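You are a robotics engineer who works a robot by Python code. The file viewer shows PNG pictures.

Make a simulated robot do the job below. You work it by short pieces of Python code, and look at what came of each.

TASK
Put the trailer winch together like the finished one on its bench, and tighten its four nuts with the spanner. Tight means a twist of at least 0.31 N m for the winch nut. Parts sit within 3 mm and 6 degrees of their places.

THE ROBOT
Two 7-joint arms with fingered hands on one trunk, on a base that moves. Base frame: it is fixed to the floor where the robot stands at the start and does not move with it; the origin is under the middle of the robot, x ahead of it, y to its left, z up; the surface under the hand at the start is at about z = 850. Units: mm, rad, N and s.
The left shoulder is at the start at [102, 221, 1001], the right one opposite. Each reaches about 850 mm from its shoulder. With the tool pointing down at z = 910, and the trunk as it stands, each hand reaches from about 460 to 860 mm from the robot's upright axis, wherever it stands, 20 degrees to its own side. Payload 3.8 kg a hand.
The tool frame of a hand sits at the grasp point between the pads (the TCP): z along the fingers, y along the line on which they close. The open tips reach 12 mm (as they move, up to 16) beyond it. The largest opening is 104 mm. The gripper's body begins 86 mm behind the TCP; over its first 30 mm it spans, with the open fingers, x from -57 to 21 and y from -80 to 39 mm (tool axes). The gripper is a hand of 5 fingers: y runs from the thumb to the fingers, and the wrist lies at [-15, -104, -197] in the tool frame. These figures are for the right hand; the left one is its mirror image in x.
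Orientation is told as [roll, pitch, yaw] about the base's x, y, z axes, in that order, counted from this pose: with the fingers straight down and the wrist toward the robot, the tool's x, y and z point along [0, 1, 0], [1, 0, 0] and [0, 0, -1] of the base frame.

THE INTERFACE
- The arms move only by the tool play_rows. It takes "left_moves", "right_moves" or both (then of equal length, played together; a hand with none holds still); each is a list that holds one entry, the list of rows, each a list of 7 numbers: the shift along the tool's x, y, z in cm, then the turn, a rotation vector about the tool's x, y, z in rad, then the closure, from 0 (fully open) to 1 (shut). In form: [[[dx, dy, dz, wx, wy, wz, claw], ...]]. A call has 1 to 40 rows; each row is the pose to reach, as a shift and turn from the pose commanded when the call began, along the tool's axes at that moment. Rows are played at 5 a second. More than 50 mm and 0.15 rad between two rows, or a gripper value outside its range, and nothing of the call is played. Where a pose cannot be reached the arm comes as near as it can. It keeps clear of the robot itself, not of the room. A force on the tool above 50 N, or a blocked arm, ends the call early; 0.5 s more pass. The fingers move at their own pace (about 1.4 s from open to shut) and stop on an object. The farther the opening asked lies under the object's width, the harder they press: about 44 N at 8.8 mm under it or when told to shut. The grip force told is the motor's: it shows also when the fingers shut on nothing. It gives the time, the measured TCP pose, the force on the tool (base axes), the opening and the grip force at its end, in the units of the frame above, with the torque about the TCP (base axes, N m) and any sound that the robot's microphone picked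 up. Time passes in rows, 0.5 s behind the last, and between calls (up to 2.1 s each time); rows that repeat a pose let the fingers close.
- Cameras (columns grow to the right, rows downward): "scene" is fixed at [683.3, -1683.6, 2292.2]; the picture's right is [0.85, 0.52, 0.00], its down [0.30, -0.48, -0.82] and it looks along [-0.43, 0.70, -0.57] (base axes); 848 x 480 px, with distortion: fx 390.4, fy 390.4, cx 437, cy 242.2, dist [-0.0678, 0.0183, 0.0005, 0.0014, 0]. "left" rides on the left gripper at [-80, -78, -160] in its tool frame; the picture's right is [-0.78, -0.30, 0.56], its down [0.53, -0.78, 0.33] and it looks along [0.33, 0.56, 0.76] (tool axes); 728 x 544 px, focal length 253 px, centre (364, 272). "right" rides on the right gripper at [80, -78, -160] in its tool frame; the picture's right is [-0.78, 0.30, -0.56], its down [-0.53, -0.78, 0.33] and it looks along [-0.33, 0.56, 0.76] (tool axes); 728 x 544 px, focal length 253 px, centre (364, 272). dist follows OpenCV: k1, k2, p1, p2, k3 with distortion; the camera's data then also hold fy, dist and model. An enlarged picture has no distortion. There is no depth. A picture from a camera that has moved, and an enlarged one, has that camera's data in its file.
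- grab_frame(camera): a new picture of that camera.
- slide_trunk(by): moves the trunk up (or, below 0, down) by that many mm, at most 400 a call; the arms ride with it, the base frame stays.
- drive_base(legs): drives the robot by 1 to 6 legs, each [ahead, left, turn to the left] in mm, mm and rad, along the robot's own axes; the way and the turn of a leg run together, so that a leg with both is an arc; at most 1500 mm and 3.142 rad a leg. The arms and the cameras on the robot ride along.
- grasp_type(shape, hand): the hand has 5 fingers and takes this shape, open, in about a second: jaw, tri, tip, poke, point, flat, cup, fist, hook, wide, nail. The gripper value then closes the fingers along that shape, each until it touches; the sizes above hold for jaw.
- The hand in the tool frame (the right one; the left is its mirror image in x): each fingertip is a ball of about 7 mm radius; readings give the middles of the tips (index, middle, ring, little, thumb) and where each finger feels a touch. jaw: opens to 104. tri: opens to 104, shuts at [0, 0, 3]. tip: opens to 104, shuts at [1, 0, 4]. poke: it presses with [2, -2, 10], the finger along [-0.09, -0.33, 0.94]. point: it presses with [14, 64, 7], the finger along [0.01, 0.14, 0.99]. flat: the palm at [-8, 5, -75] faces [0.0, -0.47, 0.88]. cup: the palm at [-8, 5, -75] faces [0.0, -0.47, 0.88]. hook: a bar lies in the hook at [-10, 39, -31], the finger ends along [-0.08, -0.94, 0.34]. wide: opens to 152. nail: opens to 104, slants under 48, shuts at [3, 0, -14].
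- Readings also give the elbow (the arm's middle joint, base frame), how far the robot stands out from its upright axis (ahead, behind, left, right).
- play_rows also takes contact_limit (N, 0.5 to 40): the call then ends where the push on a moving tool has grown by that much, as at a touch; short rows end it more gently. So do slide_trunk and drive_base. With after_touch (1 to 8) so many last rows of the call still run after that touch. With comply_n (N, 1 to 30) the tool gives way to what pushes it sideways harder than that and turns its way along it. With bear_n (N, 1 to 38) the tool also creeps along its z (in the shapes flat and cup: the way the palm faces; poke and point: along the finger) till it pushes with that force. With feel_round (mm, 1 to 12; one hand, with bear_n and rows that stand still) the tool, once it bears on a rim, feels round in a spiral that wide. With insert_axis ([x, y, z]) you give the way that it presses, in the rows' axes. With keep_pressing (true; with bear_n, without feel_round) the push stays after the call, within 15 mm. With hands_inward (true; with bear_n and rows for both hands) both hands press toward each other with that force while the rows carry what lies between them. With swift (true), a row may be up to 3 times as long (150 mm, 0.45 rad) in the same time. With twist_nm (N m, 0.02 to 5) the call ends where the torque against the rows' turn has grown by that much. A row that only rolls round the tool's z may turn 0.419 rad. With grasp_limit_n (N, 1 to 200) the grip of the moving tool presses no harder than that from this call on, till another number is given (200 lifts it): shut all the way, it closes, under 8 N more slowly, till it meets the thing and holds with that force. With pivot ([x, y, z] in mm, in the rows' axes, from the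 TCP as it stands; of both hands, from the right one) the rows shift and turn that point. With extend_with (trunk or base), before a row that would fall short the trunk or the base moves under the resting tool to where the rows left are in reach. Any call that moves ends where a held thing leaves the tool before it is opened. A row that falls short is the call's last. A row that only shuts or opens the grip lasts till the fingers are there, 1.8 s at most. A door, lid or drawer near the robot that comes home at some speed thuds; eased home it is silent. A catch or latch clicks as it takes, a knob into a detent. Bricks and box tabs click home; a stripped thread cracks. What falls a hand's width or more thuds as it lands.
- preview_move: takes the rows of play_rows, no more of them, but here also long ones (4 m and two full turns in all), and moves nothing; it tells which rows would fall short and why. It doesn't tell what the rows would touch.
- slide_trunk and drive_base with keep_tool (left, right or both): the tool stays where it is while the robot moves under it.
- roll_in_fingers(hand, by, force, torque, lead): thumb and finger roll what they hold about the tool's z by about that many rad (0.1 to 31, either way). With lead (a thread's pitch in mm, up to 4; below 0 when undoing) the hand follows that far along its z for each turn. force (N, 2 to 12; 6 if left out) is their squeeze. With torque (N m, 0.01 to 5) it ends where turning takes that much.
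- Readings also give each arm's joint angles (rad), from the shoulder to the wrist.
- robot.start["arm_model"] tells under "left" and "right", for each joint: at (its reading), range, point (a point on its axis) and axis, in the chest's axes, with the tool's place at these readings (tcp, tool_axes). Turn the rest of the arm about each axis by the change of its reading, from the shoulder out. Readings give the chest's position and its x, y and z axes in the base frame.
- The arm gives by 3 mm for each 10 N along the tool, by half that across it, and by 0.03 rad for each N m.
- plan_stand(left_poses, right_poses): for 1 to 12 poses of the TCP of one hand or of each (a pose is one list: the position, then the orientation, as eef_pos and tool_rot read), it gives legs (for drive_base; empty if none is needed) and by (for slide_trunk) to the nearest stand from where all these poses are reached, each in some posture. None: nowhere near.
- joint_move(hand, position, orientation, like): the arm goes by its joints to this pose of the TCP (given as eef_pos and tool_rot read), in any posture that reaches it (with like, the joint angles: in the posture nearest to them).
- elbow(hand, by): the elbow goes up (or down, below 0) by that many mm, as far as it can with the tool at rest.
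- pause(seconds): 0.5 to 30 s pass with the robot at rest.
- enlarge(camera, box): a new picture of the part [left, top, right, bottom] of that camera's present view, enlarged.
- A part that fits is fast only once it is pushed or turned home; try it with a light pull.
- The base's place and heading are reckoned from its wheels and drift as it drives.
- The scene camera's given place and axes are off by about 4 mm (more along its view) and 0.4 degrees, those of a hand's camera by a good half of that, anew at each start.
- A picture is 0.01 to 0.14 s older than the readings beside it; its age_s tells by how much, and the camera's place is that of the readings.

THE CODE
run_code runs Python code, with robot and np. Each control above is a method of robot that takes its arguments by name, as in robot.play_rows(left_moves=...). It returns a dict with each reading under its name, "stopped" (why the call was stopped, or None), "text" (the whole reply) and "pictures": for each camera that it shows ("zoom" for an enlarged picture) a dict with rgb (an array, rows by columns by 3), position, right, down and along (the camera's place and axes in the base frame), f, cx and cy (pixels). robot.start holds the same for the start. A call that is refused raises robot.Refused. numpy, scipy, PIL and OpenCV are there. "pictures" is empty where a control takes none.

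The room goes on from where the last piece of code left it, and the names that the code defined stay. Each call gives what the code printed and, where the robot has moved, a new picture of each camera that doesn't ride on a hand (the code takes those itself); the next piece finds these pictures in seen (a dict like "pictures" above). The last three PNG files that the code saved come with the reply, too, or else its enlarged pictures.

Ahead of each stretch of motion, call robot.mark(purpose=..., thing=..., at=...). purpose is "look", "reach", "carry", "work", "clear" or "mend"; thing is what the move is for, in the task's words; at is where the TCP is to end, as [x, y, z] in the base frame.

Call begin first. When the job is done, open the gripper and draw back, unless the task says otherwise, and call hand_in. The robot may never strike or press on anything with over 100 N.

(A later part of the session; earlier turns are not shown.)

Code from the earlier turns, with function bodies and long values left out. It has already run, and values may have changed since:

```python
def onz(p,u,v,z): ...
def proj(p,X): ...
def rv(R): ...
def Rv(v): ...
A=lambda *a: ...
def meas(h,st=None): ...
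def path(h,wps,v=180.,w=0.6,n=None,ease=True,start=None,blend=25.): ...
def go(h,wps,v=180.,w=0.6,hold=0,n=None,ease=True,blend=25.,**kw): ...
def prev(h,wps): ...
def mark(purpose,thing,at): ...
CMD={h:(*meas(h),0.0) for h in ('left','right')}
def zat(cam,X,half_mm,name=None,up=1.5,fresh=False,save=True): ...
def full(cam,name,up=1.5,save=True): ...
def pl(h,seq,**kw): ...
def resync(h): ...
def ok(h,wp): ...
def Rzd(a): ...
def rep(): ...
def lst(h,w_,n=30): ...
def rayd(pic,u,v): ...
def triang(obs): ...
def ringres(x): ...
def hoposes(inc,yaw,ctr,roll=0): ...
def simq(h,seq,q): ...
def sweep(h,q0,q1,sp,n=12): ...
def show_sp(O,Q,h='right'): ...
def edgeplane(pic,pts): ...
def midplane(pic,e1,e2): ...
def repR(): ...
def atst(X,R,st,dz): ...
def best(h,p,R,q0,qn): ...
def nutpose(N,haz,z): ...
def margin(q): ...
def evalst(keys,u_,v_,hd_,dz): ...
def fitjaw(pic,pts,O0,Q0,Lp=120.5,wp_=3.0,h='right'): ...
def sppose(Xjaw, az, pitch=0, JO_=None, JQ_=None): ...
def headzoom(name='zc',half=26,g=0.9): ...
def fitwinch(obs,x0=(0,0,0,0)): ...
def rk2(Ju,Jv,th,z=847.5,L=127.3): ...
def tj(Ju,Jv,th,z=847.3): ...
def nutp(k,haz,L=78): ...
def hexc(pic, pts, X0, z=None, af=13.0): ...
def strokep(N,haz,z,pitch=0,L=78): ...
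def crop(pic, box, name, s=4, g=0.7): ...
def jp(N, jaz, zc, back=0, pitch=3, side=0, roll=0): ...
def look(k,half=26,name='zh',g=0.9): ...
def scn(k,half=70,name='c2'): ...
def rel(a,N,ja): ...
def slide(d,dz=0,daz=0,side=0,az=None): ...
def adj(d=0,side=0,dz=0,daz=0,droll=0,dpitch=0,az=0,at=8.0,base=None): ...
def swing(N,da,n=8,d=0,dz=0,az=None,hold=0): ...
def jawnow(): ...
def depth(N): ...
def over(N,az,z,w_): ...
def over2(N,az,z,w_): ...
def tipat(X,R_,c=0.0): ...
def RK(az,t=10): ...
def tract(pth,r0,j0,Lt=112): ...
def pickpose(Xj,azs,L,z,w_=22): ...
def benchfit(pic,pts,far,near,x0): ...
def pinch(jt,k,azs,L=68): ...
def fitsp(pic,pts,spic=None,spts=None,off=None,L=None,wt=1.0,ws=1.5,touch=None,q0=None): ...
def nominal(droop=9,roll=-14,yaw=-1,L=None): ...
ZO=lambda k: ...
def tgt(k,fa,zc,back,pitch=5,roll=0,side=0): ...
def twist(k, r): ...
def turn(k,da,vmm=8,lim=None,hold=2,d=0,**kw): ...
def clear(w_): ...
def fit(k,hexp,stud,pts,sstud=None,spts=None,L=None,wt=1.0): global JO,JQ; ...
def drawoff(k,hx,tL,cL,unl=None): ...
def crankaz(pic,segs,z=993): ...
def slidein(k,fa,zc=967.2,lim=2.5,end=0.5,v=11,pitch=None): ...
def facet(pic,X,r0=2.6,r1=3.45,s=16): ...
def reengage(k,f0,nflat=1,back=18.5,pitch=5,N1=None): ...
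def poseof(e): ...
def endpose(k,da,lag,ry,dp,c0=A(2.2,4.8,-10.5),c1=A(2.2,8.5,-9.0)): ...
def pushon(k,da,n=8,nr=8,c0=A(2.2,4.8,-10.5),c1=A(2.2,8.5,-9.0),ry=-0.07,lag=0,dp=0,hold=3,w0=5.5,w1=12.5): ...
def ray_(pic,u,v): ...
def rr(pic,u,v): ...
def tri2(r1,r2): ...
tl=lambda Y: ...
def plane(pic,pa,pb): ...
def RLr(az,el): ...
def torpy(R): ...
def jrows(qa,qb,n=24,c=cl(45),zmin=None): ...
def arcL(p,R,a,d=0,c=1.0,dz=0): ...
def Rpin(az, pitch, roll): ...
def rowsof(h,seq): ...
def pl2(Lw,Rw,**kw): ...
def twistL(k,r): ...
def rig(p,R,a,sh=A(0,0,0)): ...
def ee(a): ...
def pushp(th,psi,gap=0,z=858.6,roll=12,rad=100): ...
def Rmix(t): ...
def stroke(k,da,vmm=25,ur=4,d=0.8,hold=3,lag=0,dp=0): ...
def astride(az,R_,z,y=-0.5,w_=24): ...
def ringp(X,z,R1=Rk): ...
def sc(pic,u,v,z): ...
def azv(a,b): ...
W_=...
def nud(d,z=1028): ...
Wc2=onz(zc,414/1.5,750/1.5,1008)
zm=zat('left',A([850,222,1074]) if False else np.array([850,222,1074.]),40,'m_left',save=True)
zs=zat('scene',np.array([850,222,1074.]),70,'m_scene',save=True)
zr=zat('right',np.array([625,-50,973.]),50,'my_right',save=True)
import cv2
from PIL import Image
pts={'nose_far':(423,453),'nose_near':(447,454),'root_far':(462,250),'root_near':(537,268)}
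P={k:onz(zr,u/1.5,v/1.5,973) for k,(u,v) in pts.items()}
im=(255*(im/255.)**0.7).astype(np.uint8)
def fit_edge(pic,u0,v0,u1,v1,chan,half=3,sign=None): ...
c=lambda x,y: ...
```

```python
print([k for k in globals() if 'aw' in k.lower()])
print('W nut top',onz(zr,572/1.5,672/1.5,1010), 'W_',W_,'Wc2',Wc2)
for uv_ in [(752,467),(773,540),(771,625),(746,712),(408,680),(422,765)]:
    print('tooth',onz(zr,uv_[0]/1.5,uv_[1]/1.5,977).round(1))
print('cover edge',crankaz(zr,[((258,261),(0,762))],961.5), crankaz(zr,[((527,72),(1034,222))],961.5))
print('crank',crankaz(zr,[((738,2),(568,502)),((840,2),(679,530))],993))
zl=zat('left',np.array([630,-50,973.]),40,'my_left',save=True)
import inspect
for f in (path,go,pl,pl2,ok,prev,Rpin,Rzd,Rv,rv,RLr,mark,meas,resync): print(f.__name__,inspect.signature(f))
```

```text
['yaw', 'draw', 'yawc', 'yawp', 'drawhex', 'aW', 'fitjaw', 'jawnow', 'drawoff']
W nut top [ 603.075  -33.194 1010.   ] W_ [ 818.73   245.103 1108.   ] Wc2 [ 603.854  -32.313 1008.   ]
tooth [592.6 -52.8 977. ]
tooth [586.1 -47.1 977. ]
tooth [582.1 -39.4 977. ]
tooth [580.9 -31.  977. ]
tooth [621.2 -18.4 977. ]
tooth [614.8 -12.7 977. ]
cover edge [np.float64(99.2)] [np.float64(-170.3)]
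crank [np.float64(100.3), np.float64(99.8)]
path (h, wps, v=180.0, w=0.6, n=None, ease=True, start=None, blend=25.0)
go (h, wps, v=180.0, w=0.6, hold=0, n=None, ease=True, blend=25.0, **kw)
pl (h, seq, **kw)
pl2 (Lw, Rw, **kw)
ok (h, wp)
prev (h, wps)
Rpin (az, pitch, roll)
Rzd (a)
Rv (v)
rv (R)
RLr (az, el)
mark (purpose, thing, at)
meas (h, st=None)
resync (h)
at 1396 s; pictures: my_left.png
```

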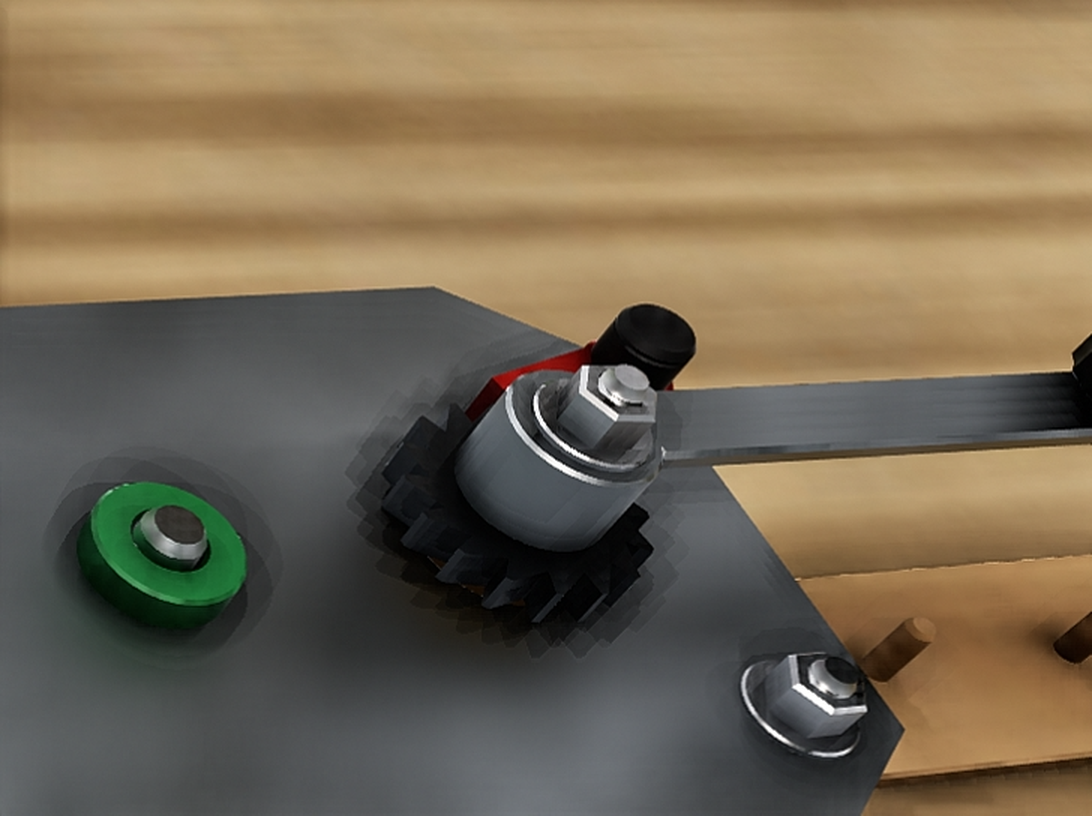

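```python
def ray2(p,u,v):
    d=np.array(p['along'])+np.array(p['right'])*(u-p['cx'])/p['f']+np.array(p['down'])*(v-p['cy'])/p['f']
    return np.array(p['position'],float),d/np.linalg.norm(d)
def tri_(*obs):
    M=np.zeros((3,3));b=np.zeros(3)
    R_=[ray2(p,u/1.5,v/1.5) for p,u,v in obs]
    for o,d in R_:
        N=np.eye(3)-np.outer(d,d);M+=N;b+=N@o
    X=np.linalg.solve(M,b)
    return X.round(1),[round(np.linalg.norm((np.eye(3)-np.outer(d,d))@(X-o)),1) for o,d in R_]
print('nose',tri_((zr,423,453),(zl,493,377)))
print('cap',tri_((zr,510,205),(zl,655,333)))
print('W',tri_((zr,572,672),(zl,627,379)))
print('corner',tri_((zr,258,261),(zl,435,287)), tri_((zr,1034,222),(zl,903,729)))
print(Rpin(0,0,0).round(2)); print(Rpin(0,25,0).round(2)); print(Rpin(0,0,20).round(2))
print(CMD['left'][1].round(2))
print(meas('left'))
for az in (-90,-80,-70,-60):
  for pitch in (-10,0):
    R=Rpin(az,pitch,0); tip=np.array([648,-40,971.]); p=tip-R@np.array([-14,64,0.])
    print(az,pitch,p.round(0),ok('left',(p,R,CMD['left'][2])))
```

```text
nose (array([633.4, -37.7, 976. ]), [np.float64(0.5), np.float64(0.5)])
cap (array([638.4, -66.7, 986.1]), [np.float64(0.7), np.float64(0.7)])
W (array([ 602.7,  -32.9, 1007.2]), [np.float64(0.5), np.float64(0.5)])
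corner (array([670.7, -45.5, 964.3]), [np.float64(0.5), np.float64(0.5)]) (array([564.8, -97.9, 963.7]), [np.float64(1.0), np.float64(1.0)])
[[ 1.  0.  0.]
 [ 0. -1.  0.]
 [ 0. -0. -1.]]
[[ 0.91  0.    0.42]
 [ 0.   -1.    0.  ]
 [ 0.42 -0.   -0.91]]
[[ 1.    0.    0.  ]
 [ 0.   -0.94  0.34]
 [ 0.   -0.34 -0.94]]
[[-0.19  0.96  0.19]
 [ 0.69  0.27 -0.67]
 [-0.69  0.   -0.72]]
(array([ 428.2,  203.3, 1085.2]), array([[-0.191,  0.963,  0.189],
       [ 0.692,  0.269, -0.67 ],
       [-0.696,  0.003, -0.718]]))
Traceback (most recent call last):
  File "code604", line 21, in <module>
    print(az,pitch,p.round(0),ok('left',(p,R,CMD['left'][2])))
                              ~~^^^^^^^^^^^^^^^^^^^^^^^^^^^^^
  File "code54", line 10, in ok
    t=prev(h,wp)
TypeError: 'float' object is not iterable
at 1396 s; pictures: none, as the robot has not moved
```

```python
R0_=np.array([[0,1,0],[1,0,0],[0,0,-1.]]).T
def Rh(yaw,pitch=0,roll=0):
    return Rzd(yaw)@Rv(np.array([0,-np.radians(pitch),0]))@Rv(np.array([np.radians(roll),0,0]))@R0_
print(Rh(0,25).round(2))
print(zl['tool'] if 'tool' in zl else None)
pL,RL=meas('left')
print([ (RL.T@(np.array(t)-pL)).round(0) for t in zl['tips']])
for az in (-90,-80,-70,-60):
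  for pitch in (-10,0):
    R=Rh(az,pitch,0); tip=np.array([648,-40,973.]); p=tip-R@np.array([-14,64,0.])
    print(az,pitch,p.round(0),ok('left',[(p+[0,0,60],R,CMD['left'][2]),(p,R,CMD['left'][2])]))
```

```text
[[ 0.    0.91  0.42]
 [ 1.    0.    0.  ]
 [ 0.    0.42 -0.91]]
(array([ 428.2,  203.3, 1085.2]), array([[-0.191,  0.963,  0.189],
       [ 0.692,  0.269, -0.67 ],
       [-0.696,  0.003, -0.718]]))
[array([ 708., -465.,  817.]), array([ 725., -463.,  872.]), array([ 725., -448.,  883.]), array([ 727., -437.,  891.]), array([ 678., -476.,  848.])]
NOT OK: left hand would fall short: row 1, 2 (row 1: joint 2 at its end (1 is at the shoulder); short by 82.0 mm and 0.559 rad; no clear posture reaches the last pose from here; it does with the base 141.0 mm ahead and -141.0 to the left; with extend_with the robot looks for a place from which the rows are in reach)
-90 -10 [662.  23. 984.] False
NOT OK: left hand would fall short: row 1, 2 (row 1: joint 2 at its end (1 is at the shoulder); short by 77.0 mm and 0.506 rad; no clear posture reaches the last pose from here; it does with the base 71.0 mm ahead and -71.0 to the left and the trunk moved by -300.0; with extend_with the robot looks for a place from which the rows are in reach)
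-90 0 [662.  24. 973.] False
NOT OK: left hand would fall short: row 1, 2 (row 1: joint 2 at its end (1 is at the shoulder); short by 66.0 mm and 0.419 rad; no clear posture reaches the last pose from here; it does with the base 71.0 mm ahead and -71.0 to the left and the trunk moved by -300.0; with extend_with the robot looks for a place from which the rows are in reach)
-80 -10 [651.  25. 984.] False
NOT OK: left hand would fall short: row 1, 2 (row 1: joint 2 at its end (1 is at the shoulder); short by 58.0 mm and 0.367 rad; no clear posture reaches the last pose from here; it does with the base 71.0 mm ahead and -71.0 to the left and the trunk moved by -150.0; with extend_with the robot looks for a place from which the rows are in reach)
-80 0 [651.  25. 973.] False
NOT OK: left hand would fall short: row 1, 2 (row 1: joint 2 at its end (1 is at the shoulder); short by 51.0 mm and 0.314 rad; no clear posture reaches the last pose from here; it does with the base 71.0 mm ahead and -71.0 to the left and the trunk moved by -150.0; with extend_with the robot looks for a place from which the rows are in reach)
-70 -10 [640.  24. 984.] False
NOT OK: left hand would fall short: row 1, 2 (row 1: joint 2 at its end (1 is at the shoulder); short by 39.0 mm and 0.244 rad; the last pose is in reach with the trunk moved by -250.0 mm; with extend_with the robot looks for a place from which the rows are in reach)
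-70 0 [639.  25. 973.] False
NOT OK: left hand would fall short: row 1, 2 (row 1: joint 2 at its end (1 is at the shoulder); short by 38.0 mm and 0.209 rad; no clear posture reaches the last pose from here; it does with the base 71.0 mm ahead and -71.0 to the left; with extend_with the robot looks for a place from which the rows are in reach)
-60 -10 [629.  22. 984.] False
NOT OK: left hand would fall short: row 1, 2 (row 1: joint 2 at its end (1 is at the shoulder); short by 19.0 mm and 0.105 rad; the last pose is in reach with the trunk moved by -150.0 mm; with extend_with the robot looks for a place from which the rows are in reach)
-60 0 [628.  22. 973.] False
at 1396 s; pictures: scene
```

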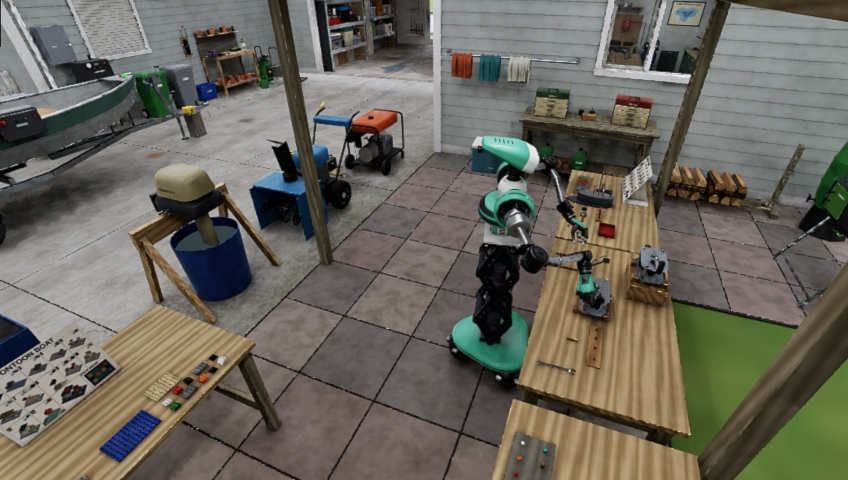

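```python
import io,contextlib
print(zl['tips'])
for az in (-50,-45,-40,-30):
  for pitch,roll in ((0,0),(-5,0),(0,-8),(0,8)):
    R=Rh(az,pitch,roll); tip=np.array([648,-40,973.]); p=tip-R@np.array([-14,64,0.])
    s=io.StringIO()
    with contextlib.redirect_stdout(s): o=ok('left',[(p+[-40,40,60],R,0.0),(p+[0,0,50],R,0.0),(p,R,0.0),(p+[-12,-6,0],R,0.0)])
    print(az,pitch,roll,p.round(0),R[:,0].round(2),o,s.getvalue()[8:130])
```

```text
[[  0.   21.5   4.4]
 [  8.6  -3.5 -46.4]
 [ 24.9  -7.3 -55. ]
 [ 36.5  -7.8 -61.9]
 [  0.2 -23.6   2.7]]
-50 0 0 [618.  18. 973.] [0.77 0.64 0.  ] False left hand would fall short: row 2, 3, 4 (row 2: joint 2 at its end (1 is at the shoulder); short by 7.0 mm and 0.0 rad; th
-50 -5 0 [618.  18. 979.] [0.77 0.64 0.  ] False left hand would fall short: row 2, 3, 4 (row 2: joint 2 at its end (1 is at the shoulder); short by 24.0 mm and 0.0 rad; t
-50 0 -8 [617.  18. 971.] [ 0.76  0.64 -0.14] False left hand would fall short: row 2, 3, 4 (row 2: joint 2 at its end (1 is at the shoulder); short by 24.0 mm and 0.0 rad; t
-50 0 8 [617.  18. 975.] [0.76 0.64 0.14] False left hand would fall short: row 3 (row 3: joint 2 at its end (1 is at the shoulder); short by 22.0 mm and 0.0 rad; another
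-45 0 0 [613.  15. 973.] [0.71 0.71 0.  ] False left hand would fall short: row 3, 4 (row 3: joint 2 at its end (1 is at the shoulder); short by 36.0 mm and 0.0 rad; the 
-45 -5 0 [613.  15. 979.] [0.71 0.71 0.  ] False left hand would fall short: row 2, 3, 4 (row 2: joint 2 at its end (1 is at the shoulder); short by 16.0 mm and 0.0 rad; t
-45 0 -8 [613.  15. 971.] [ 0.7   0.7  -0.14] False left hand would fall short: row 2, 3, 4 (row 2: joint 2 at its end (1 is at the shoulder); short by 13.0 mm and 0.0 rad; t
-45 0 8 [613.  15. 975.] [0.7  0.7  0.14] False left hand would fall short: row 3 (row 3: joint 2 at its end (1 is at the shoulder); short by 12.0 mm and 0.0 rad; another
-40 0 0 [608.  12. 973.] [0.64 0.77 0.  ] False left hand would fall short: row 3 (row 3: joint 2 at its end (1 is at the shoulder); short by 13.0 mm and 0.0 rad; another
-40 -5 0 [608.  12. 979.] [0.64 0.77 0.  ] False left hand would fall short: row 2, 3, 4 (row 2: joint 2 at its end (1 is at the shoulder); short by 9.0 mm and 0.0 rad; th
-40 0 -8 [608.  12. 971.] [ 0.64  0.76 -0.14] False left hand would fall short: row 3, 4 (row 3: joint 2 at its end (1 is at the shoulder); short by 40.0 mm and 0.0 rad; the 
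-40 0 8 [608.  12. 975.] [0.64 0.76 0.14] True 
-30 0 0 [600.   4. 973.] [0.5  0.87 0.  ] True 
-30 -5 0 [600.   4. 979.] [0.5  0.87 0.  ] False left hand would fall short: row 2, 3, 4 (row 2: joint 2 at its end (1 is at the shoulder); short by 3.0 mm and 0.0 rad; th
-30 0 -8 [600.   4. 971.] [ 0.5   0.86 -0.14] True 
-30 0 8 [600.   4. 975.] [0.5  0.86 0.14] False left hand would fall short: row 3 (row 3: the arm would meet the robot's body; short by 6.0 mm and 0.0 rad; another postur
at 1396 s; pictures: scene
```

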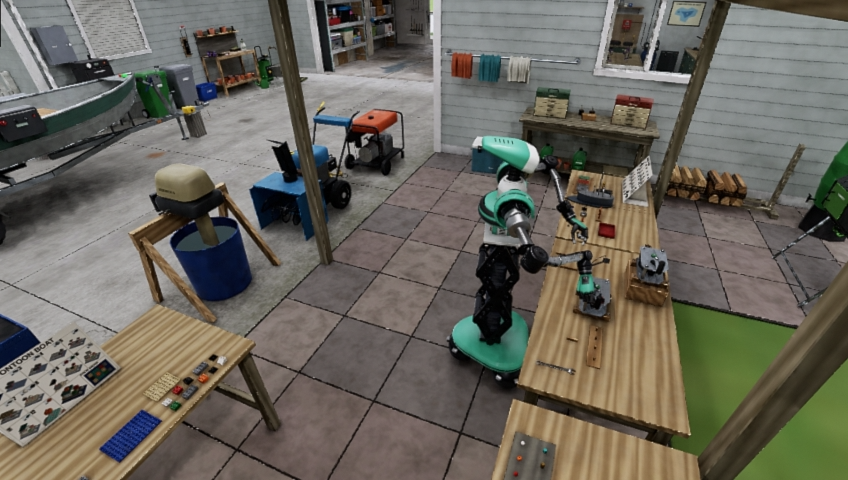

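```python
pR,RR,cR=CMD['right']
print(RR.round(2), zr['tips'])
IDX=np.array([6,59,3.])
for yaw_,pitch,roll in ((15,0,-15),(10,0,-15),(20,0,-15),(15,0,-10),(15,5,-15)):
    R=Rh(yaw_,pitch,roll); tip=np.array([650,-39,973.]); p=tip-R@IDX
    wp=[(pR-45*ee(6)+[0,0,15],RR,cR),(np.array([555,-135,1080.]),Rmix(RR,R,0.3) if False else RR,0.7),(p+[0,0,95],R,0.0),(p,R,0.0),(p+[-14,-6,0],R,0.0)]
    s=io.StringIO()
    with contextlib.redirect_stdout(s): o=ok('right',wp)
    print(yaw_,pitch,roll,p.round(0),o,s.getvalue()[8:200])
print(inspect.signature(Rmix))
```

```text
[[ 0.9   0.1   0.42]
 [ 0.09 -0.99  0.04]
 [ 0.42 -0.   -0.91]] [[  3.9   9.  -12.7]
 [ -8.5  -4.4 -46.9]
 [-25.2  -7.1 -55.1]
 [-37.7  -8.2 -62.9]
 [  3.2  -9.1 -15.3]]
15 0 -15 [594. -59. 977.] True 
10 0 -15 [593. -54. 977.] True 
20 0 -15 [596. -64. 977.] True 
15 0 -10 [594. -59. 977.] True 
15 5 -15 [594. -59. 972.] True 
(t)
at 1396 s; pictures: scene
```

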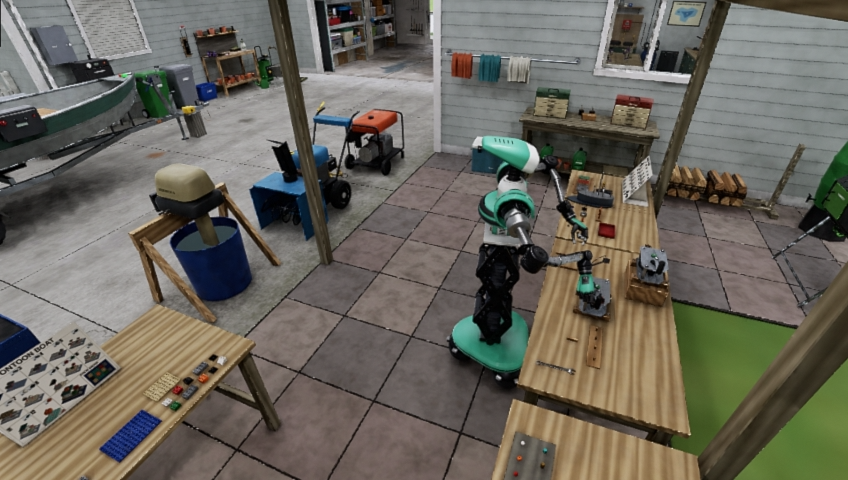

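```python
RP=Rh(15,0,-15); tipP=np.array([650,-39,973.]); pP=tipP-RP@IDX
def Rint(Ra,Rb,t): return Rv(rv(Rb@Ra.T)*t)@Ra
wp=[(pR-45*ee(6)+[0,0,12],RR,cR),(np.array([555,-140,1085.]),Rint(RR,RP,0.25),0.7),(pP+[-10,-10,108],Rint(RR,RP,0.92),0.0),(pP+[0,0,45],RP,0.0)]
if ok('right',wp):
    mark('reach','pawl',pP)
    r=go('right',wp,v=140,w=0.7,hold=1)
    print(r['text'][:900])
    z1=zat('left',np.array([625,-50,985.]),60,'pl',fresh=True)
    z2=zat('scene',np.array([610,-60,1000.]),80,'ps',fresh=True)
    a=full('right','fr')
```

```text
time: 1399.8
left_eef_pos: [428.1, 203.3, 1085.3]
left_tool_rot: [-0.77, -0.005, 0.272]
left_wrist_force: [-0.4, -0.1, -0.1]
left_wrist_torque: [0.01, 0.01, 0.02]
left_gripper_width: 29.6
left_gripper_force: 0.0
left_shape: tip
left_fingertips: [[0.0, 21.5, 4.4], [8.6, -3.5, -46.4], [24.9, -7.3, -55.0], [36.5, -7.8, -61.9], [0.2, -23.6, 2.7]]
left_joint angles: [1.545, 0.855, -1.998, 2.201, 0.319, -0.552, 2.231]
left_elbow: [102.4, 564.5, 1335.6]
right_eef_pos: [594.8, -56.9, 1022.4]
right_tool_rot: [-0.262, 0.001, 0.259]
right_wrist_force: [-0.6, -0.9, 0.3]
right_wrist_torque: [0.02, 0.02, 0.02]
right_gripper_width: 98.5
right_gripper_force: 0.1
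right_shape: nail
right_fingertips: [[0.9, 57.6, 2.6], [-9.3, -4.7, -46.1], [-25.2, -7.1, -55.1], [-35.5, -7.3, -62.6], [-0.6, -58.1, 1.9]]
right_joint angles: [0.894, 1.281, -1.248, 2.066, 0.548, -1.201, 1.023]
right_elbow: [331.2, -332.2, 1294
at 1400 s; pictures: scene, pl.png, ps.png, fr.png
```

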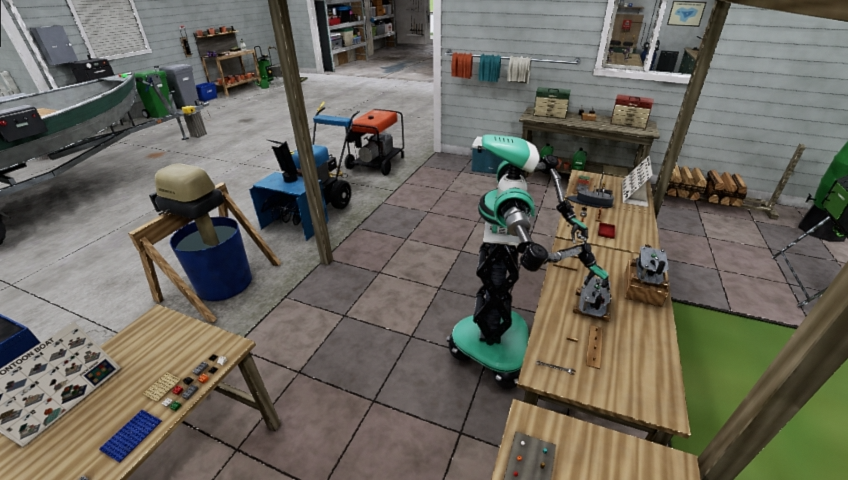

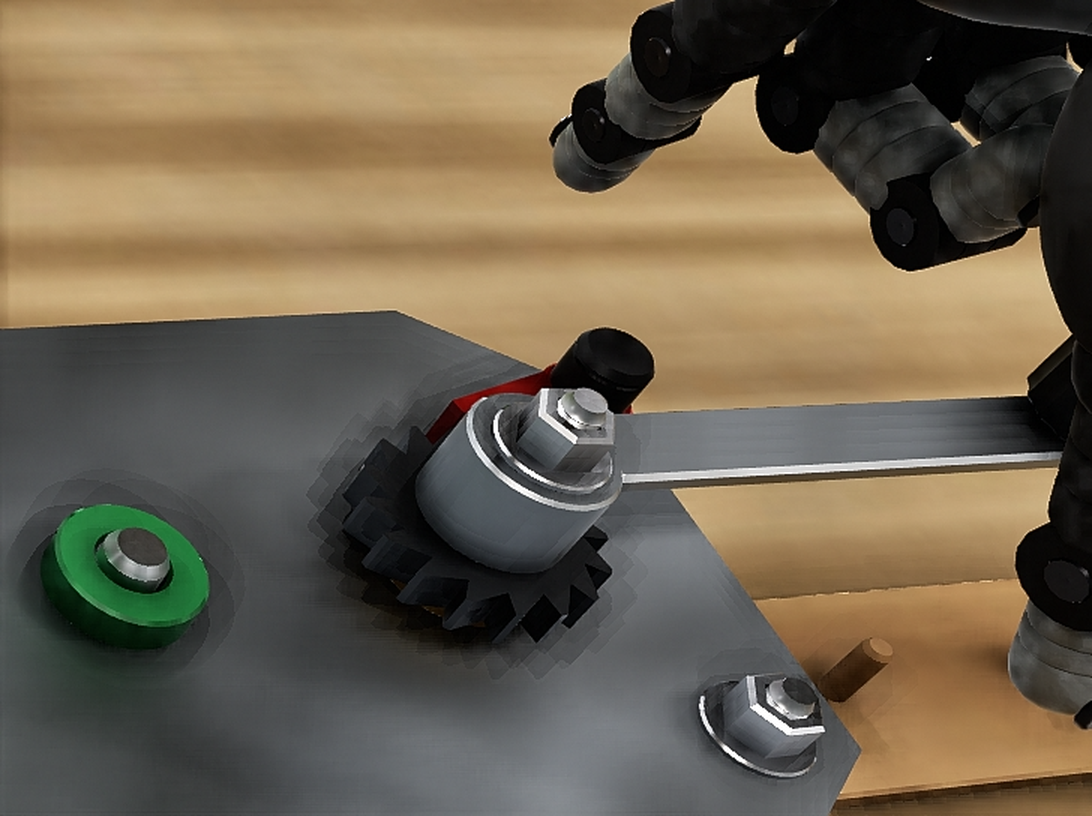

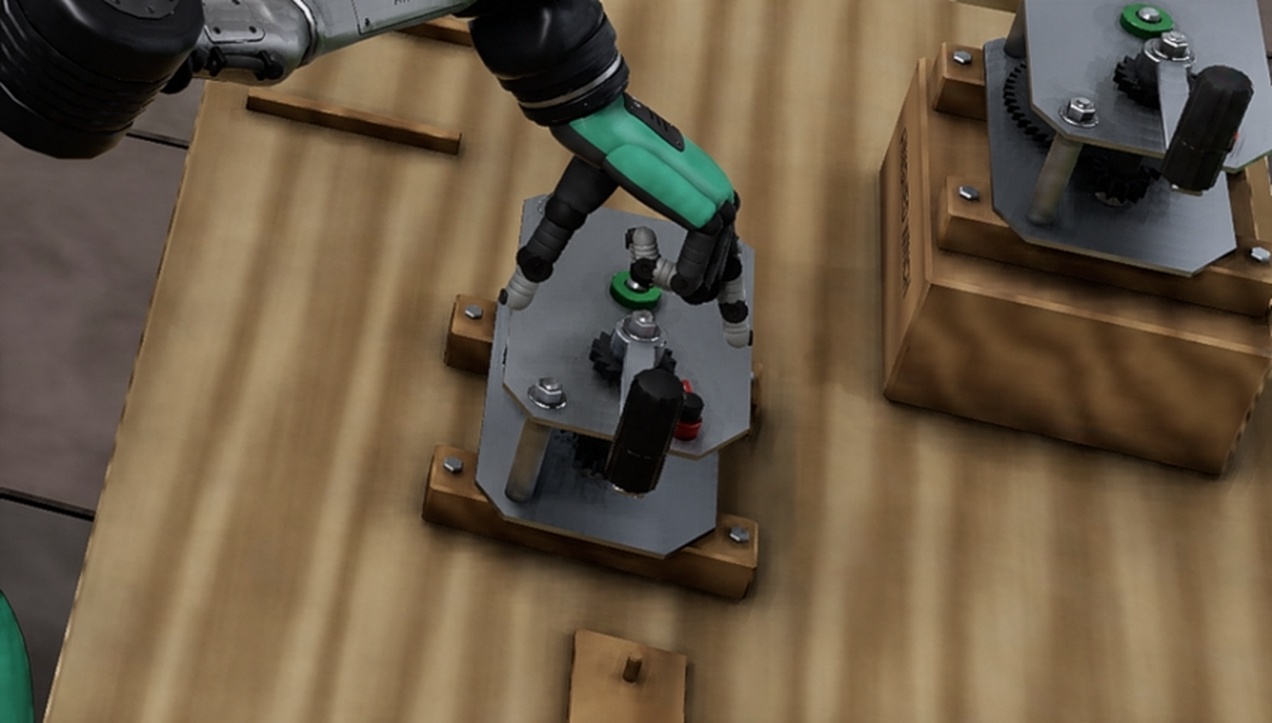

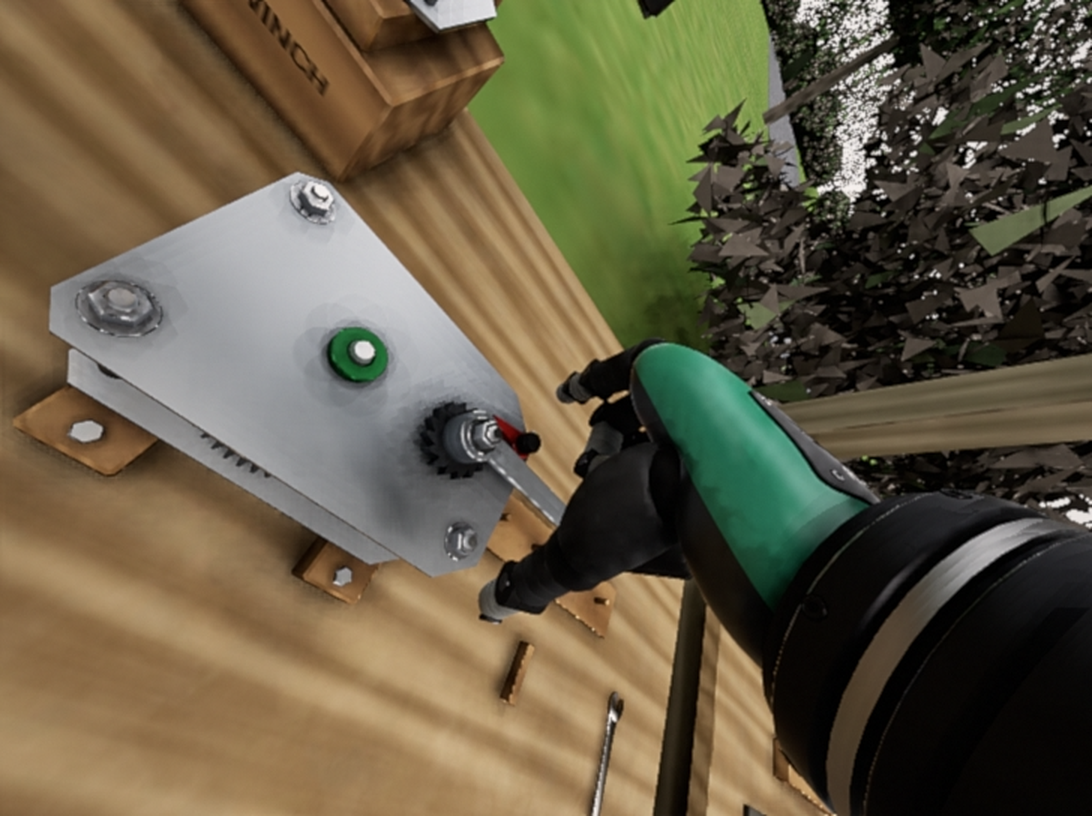

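```python
z3=zat('right',np.array([630,-55,1005.]),50,'pr',fresh=True)
p_,R_m=meas('right')
IDX=np.array([0.9,57.6,2.6])
tipk=p_+R_m@IDX
print('tip',tipk, np.array(proj(z1,tipk))*1.5, np.array(proj(z3,tipk))*1.5)
mk=p_+R_m@np.array([-9.3,-4.7,-46.1]); print('mid tip',mk,np.array(proj(z1,mk))*1.5)
# DIP joint of the middle finger: ray met with the plane tool x=-2
o,d=ray2(z1,902/1.5,228/1.5); n_=R_m[:,0]; t=((p_-2*n_-o)@n_)/(d@n_); X=o+t*d; print('DIP',X,R_m.T@(X-p_))
o,d=ray2(z1,785/1.5,103/1.5); t=((p_-2*n_-o)@n_)/(d@n_); X=o+t*d; print('PIP',X,R_m.T@(X-p_))
print('pawl far edge',crankaz(z1,[((545,372),(453,402))],976),'cover',crankaz(z1,[((397,311),(0,328))],964))
```

```text
tip [ 650.426  -41.959 1019.598] [568.678 164.947] [624.303 173.622]
mid tip [ 589.545  -55.233 1069.34 ] [997.487 186.391]
DIP [ 592.497  -49.82  1057.841] [ -2.     -0.448 -36.156]
PIP [ 619.662  -42.312 1058.934] [ -2.     27.732 -37.317]
pawl far edge [np.float64(114.0)] cover [np.float64(99.4)]
at 1400 s; pictures: pr.png
```

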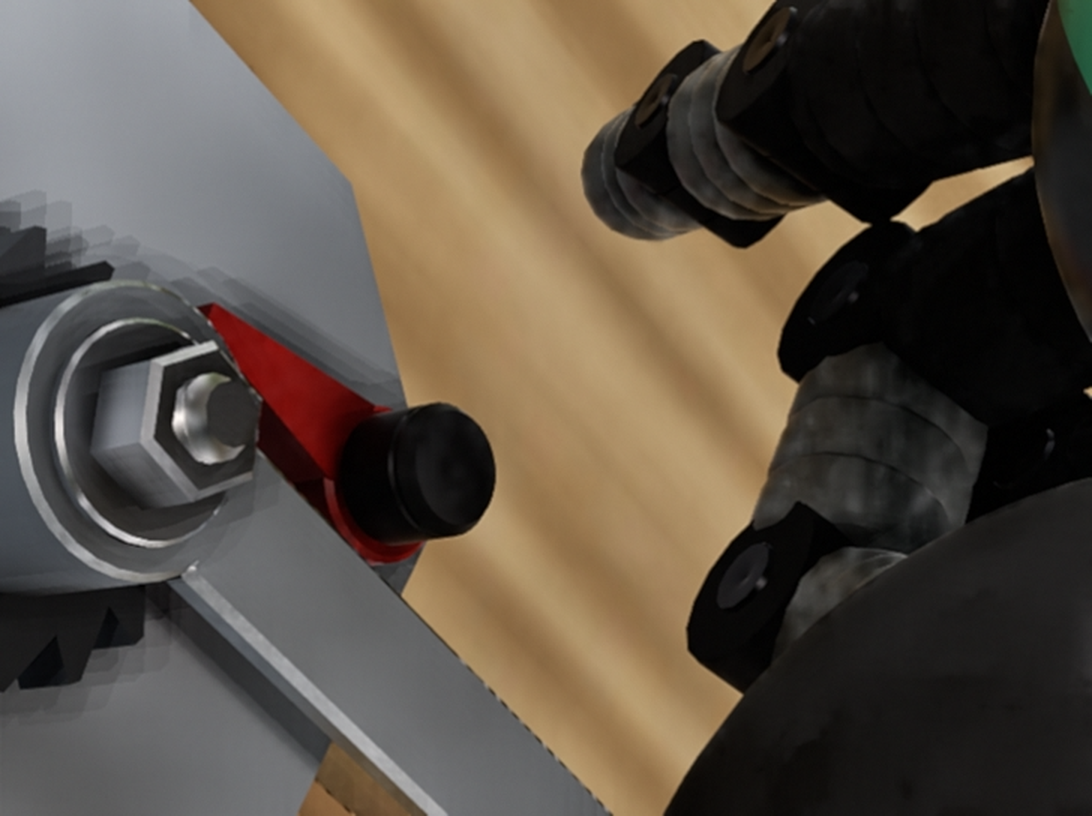

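```python
print('nose',tri_((z3,213,304),(z1,453,402)),'tip',tri_((z3,636,181),(z1,590,158)))
print('far edge R',crankaz(z3,[((375,406),(213,304))],976))
nP=np.array([0.91,0.41,0]); tipc=np.array([642.3,-40.3,974.])
pP=tipc+3.5*nP-RP@IDX
wp=[(pP+[1.5,0.5,15],RP,0.0),(pP,RP,0.0)]
if ok('right',wp):
    mark('reach','pawl',pP)
    r=go('right',wp,v=40,hold=1,contact_limit=2.5)
    print(r['stopped'],r['right_eef_pos'],r['right_wrist_force'],r['right_fingertips'][0],[ (k,r[k]) for k in r if 'touch' in k])
    z1=zat('left',np.array([625,-50,985.]),40,'pl',fresh=True)
    z3=zat('right',np.array([635,-48,976.]),30,'pr',fresh=True)
    p_,R_m=meas('right'); print(p_+R_m@np.array(r['right_fingertips'][0]))
```

```text
nose (array([629.9, -34.6, 979.4]), [np.float64(0.9), np.float64(0.9)]) tip (array([ 645. ,  -40.3, 1025.3]), [np.float64(0.3), np.float64(0.3)])
far edge R [np.float64(114.2)]
None [590.8, -54.8, 976.2] [0.0, 1.7, 0.4] [0.9, 57.6, 2.6] []
[646.431 -39.855 973.513]
at 1402 s; pictures: scene, pl.png, pr.png
```

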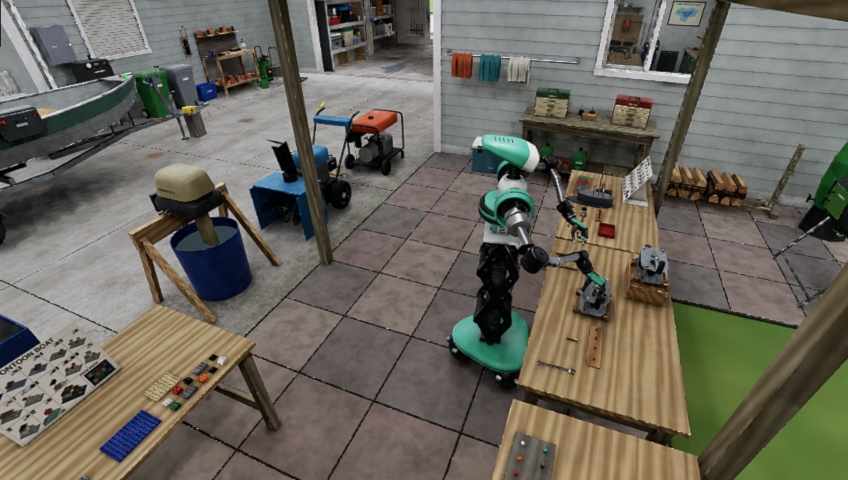

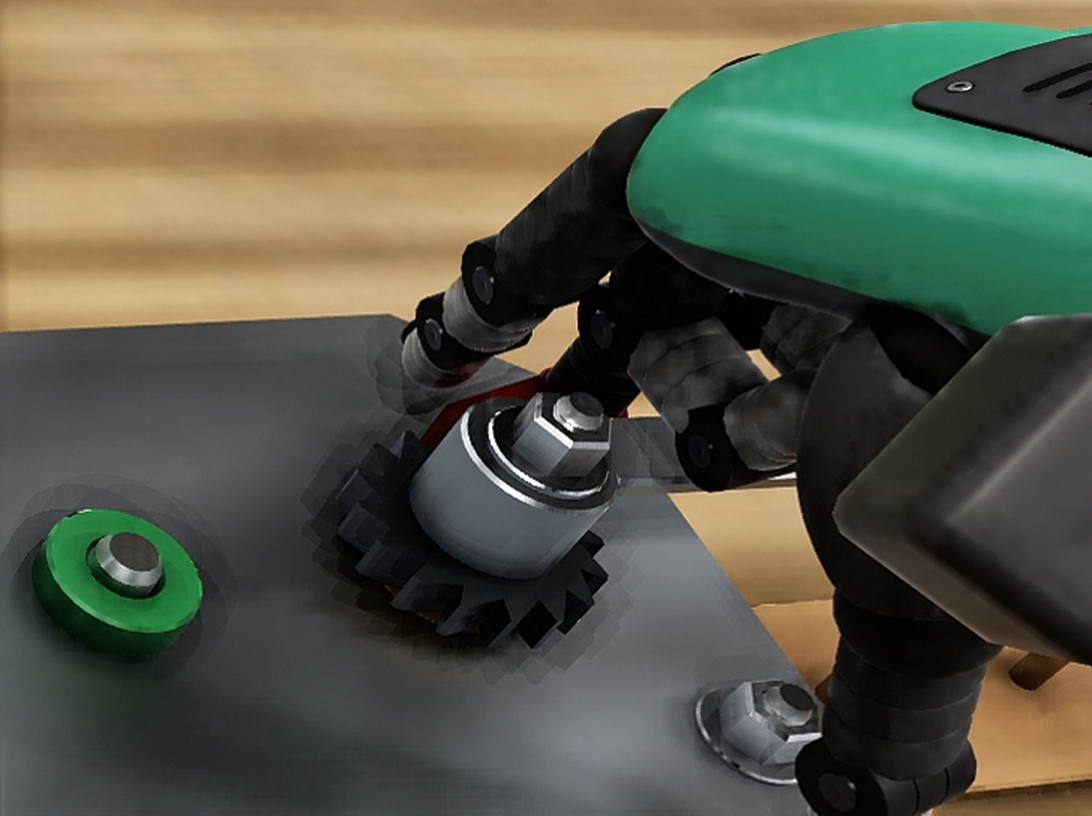

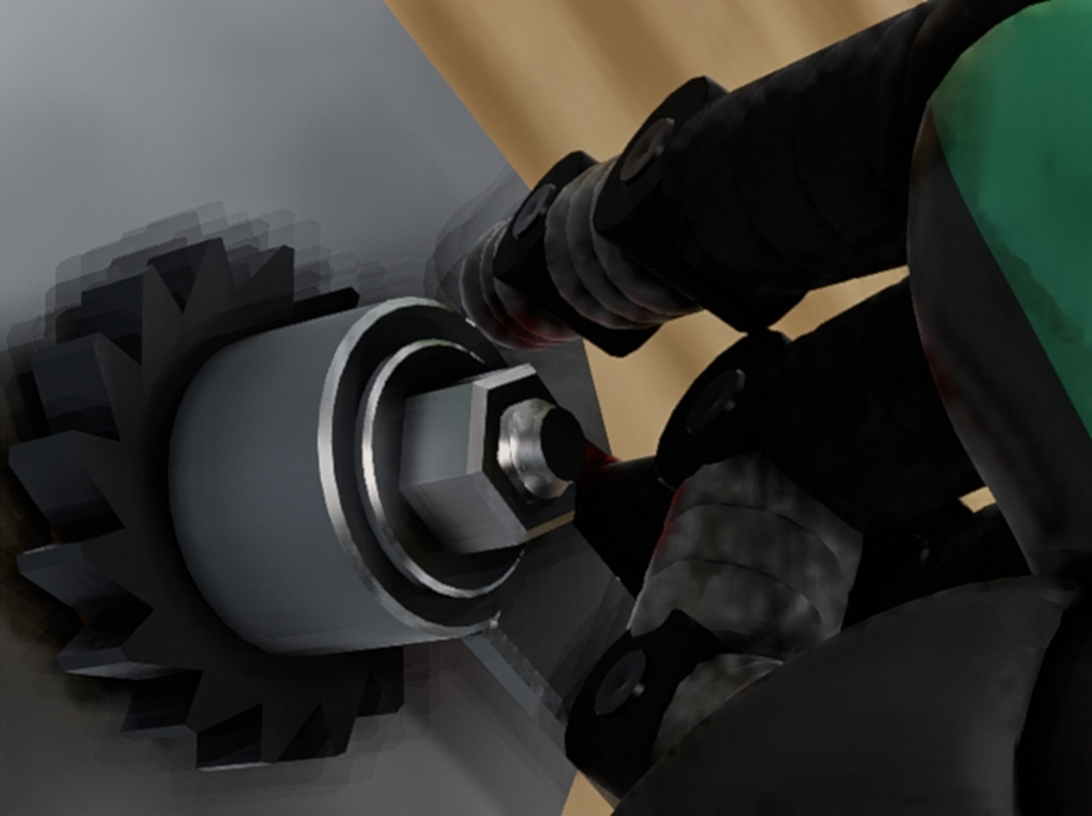

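```python
z1a=z1
pP2=CMD['right'][0]-6*nP
mark('work','pawl',pP2)
r=go('right',[(pP2,RP,0.0)],v=10,hold=1,contact_limit=3)
print(r['stopped'],r['right_eef_pos'],r['right_wrist_force'],[ (k,r[k]) for k in r if 'touch' in k])
z1=zat('left',np.array([625,-50,985.]),40,'pl',fresh=True)
def cropg(pic,box,s=5,g=0.55):
    im=pic['rgb'][box[1]:box[3],box[0]:box[2]]
    im=cv2.resize(im,None,fx=s,fy=s,interpolation=cv2.INTER_CUBIC)
    return (255*(im/255.)**g).astype(np.uint8)
bx=(250,210,400,310)
Image.fromarray(np.vstack([cropg(z1a,bx,6),cropg(z1,bx,6)])).save('cmp.png')
```

```text
None [584.3, -56.5, 976.2] [0.2, -0.6, 0.8] []
at 1404 s; pictures: scene, pl.png, cmp.png
```

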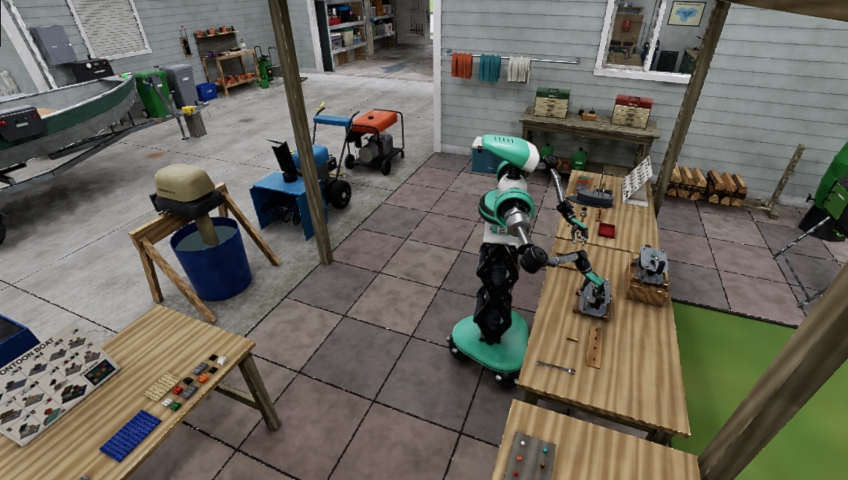

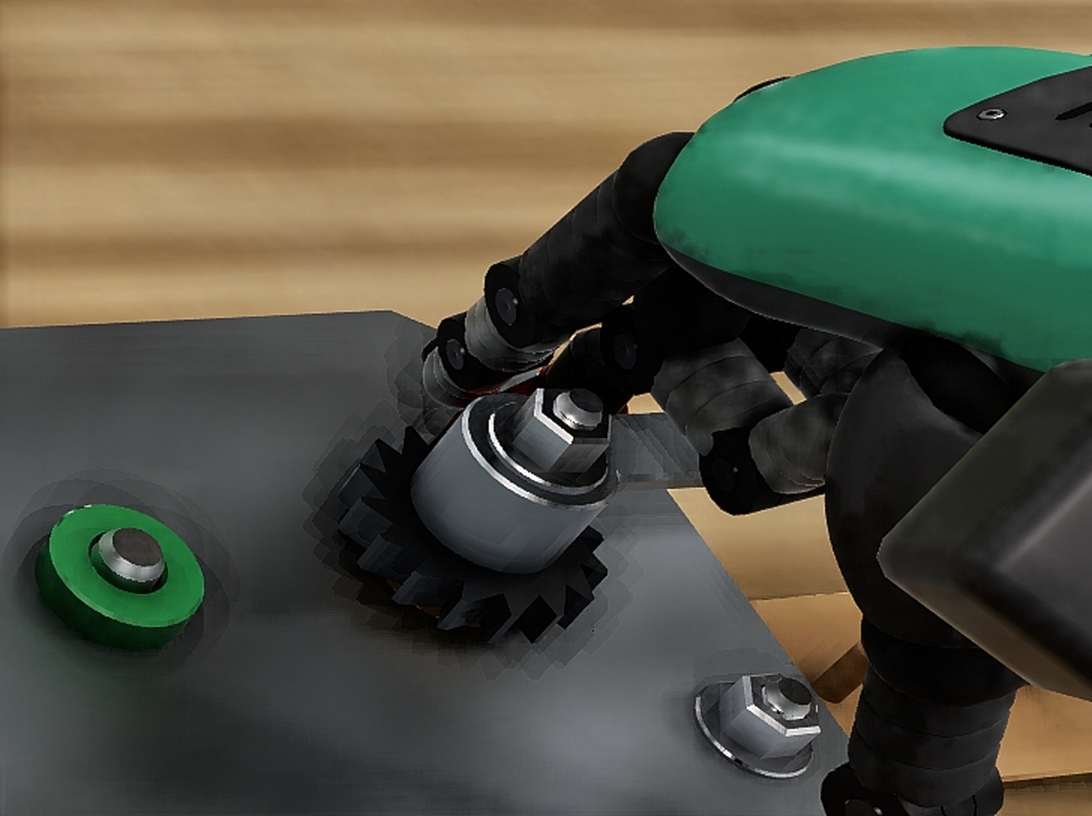

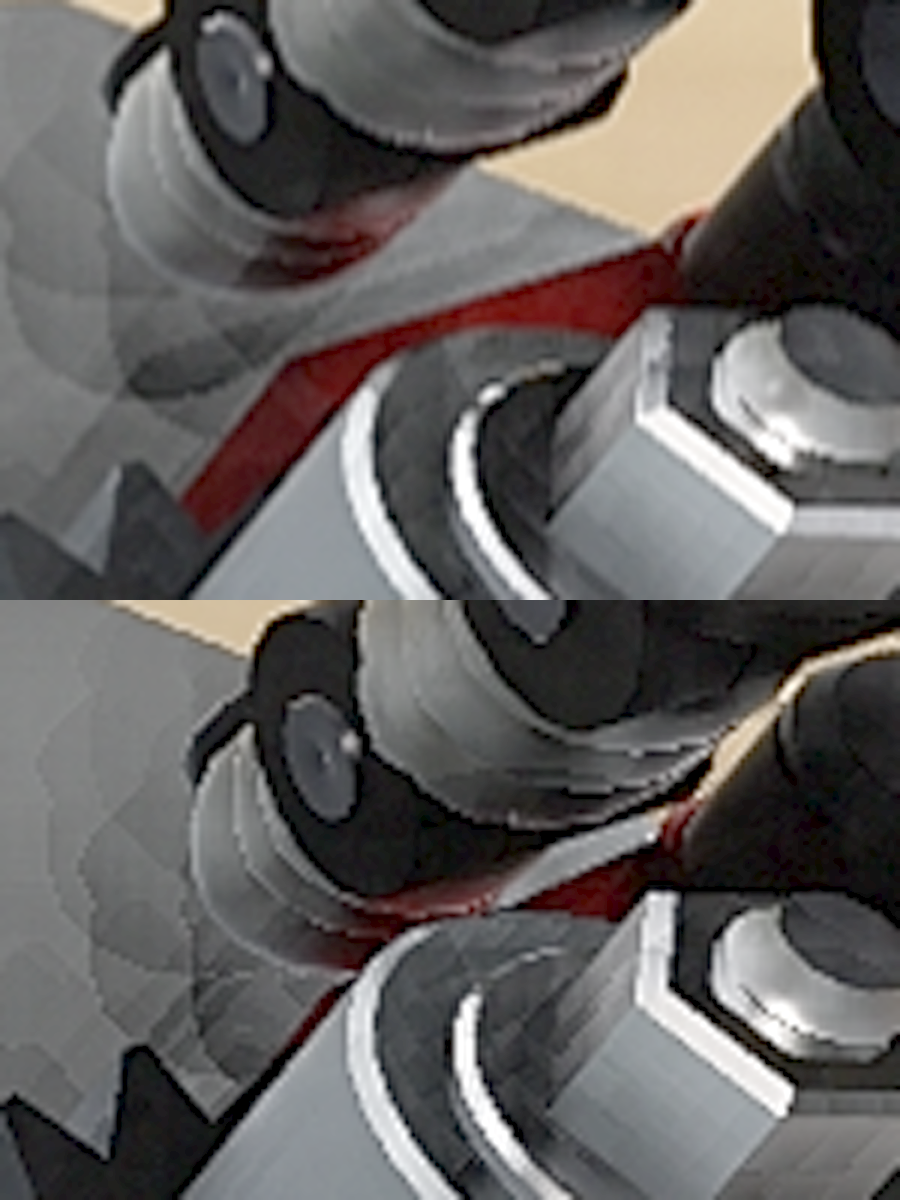

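```python
cc=lambda x,y:((250+(x+.5)/6-.5)*1.5,(210+(y+.5)/6-.5)*1.5)
print('before',crankaz(z1a,[(cc(655,243),cc(288,358))],976), onz(z1a,*(np.array(cc(288,358))/1.5),976))
print('after',crankaz(z1,[(cc(655,240),cc(335,388)),(cc(655,240),cc(510,308))],976), onz(z1,*(np.array(cc(335,388))/1.5),976))
```

```text
before [np.float64(113.5)] [633.031 -37.745 976.   ]
after [np.float64(119.3), np.float64(119.5)] [630.039 -38.847 976.   ]
at 1404 s; pictures: none, as the robot has not moved
```

```python
p0=CMD['right'][0].copy(); pl0,Rl0,_=CMD['left']
pend=np.array([455,-110,1110.])
wp=[(p0+5*nP+[0,0,3],RP,0.0),(p0+6*nP+[0,0,50],RP,0.0),(p0+[0,0,115],RP,0.0),(pend,Rh(15,10,-5),0.0)]
wl=[(pl0+[-15,20,15],Rl0,0.0)]
if ok('right',wp) and ok('left',wl):
    sR=path('right',wp,v=120,blend=8)
    sL=path('left',wl,n=len(sR))
    print(len(sR),len(sL)); print([np.round(s[0]-p0,1) for s in sR[:6]])
```

```text
NOT OK: right hand would fall short: row 4 (row 4: joint 4 at its end (1 is at the shoulder); short by 64.0 mm and 0.122 rad; the last pose is in reach with the trunk moved by -300.0 mm; with extend_with the robot looks for a place from which the rows are in reach)
at 1404 s; pictures: scene
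```

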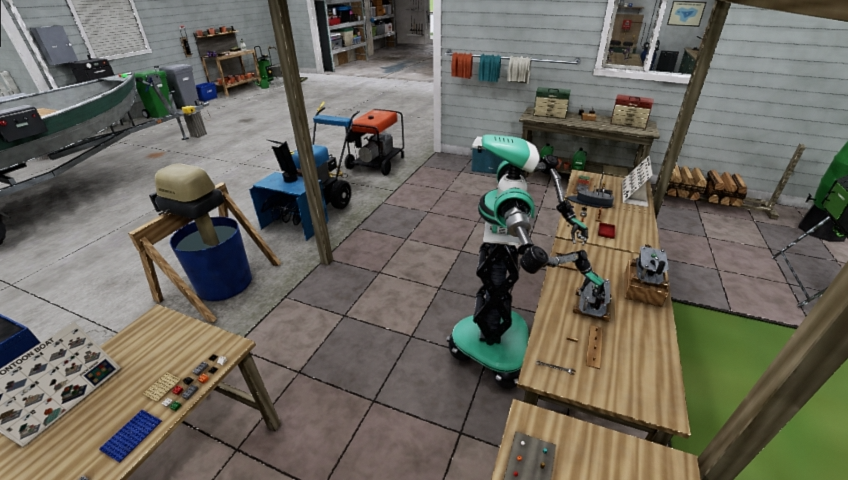

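```python
for pend,Re in ((np.array([540,-130,1130.]),Rh(15,10,-5)),(np.array([520,-160,1120.]),Rh(10,10,0)),(np.array([500,-200,1110.]),Rh(5,5,0)),(np.array([550,-90,1150.]),Rh(15,10,-10))):
    wp=[(p0+5*nP+[0,0,3],RP,0.0),(p0+6*nP+[0,0,50],RP,0.0),(p0+[0,0,115],RP,0.0),(pend,Re,0.0)]
    print(pend,ok('right',wp))
print(ok('left',wl))
```

```text
[ 540. -130. 1130.] True
[ 520. -160. 1120.] True
[ 500. -200. 1110.] True
[ 550.  -90. 1150.] True
True
at 1404 s; pictures: scene
```

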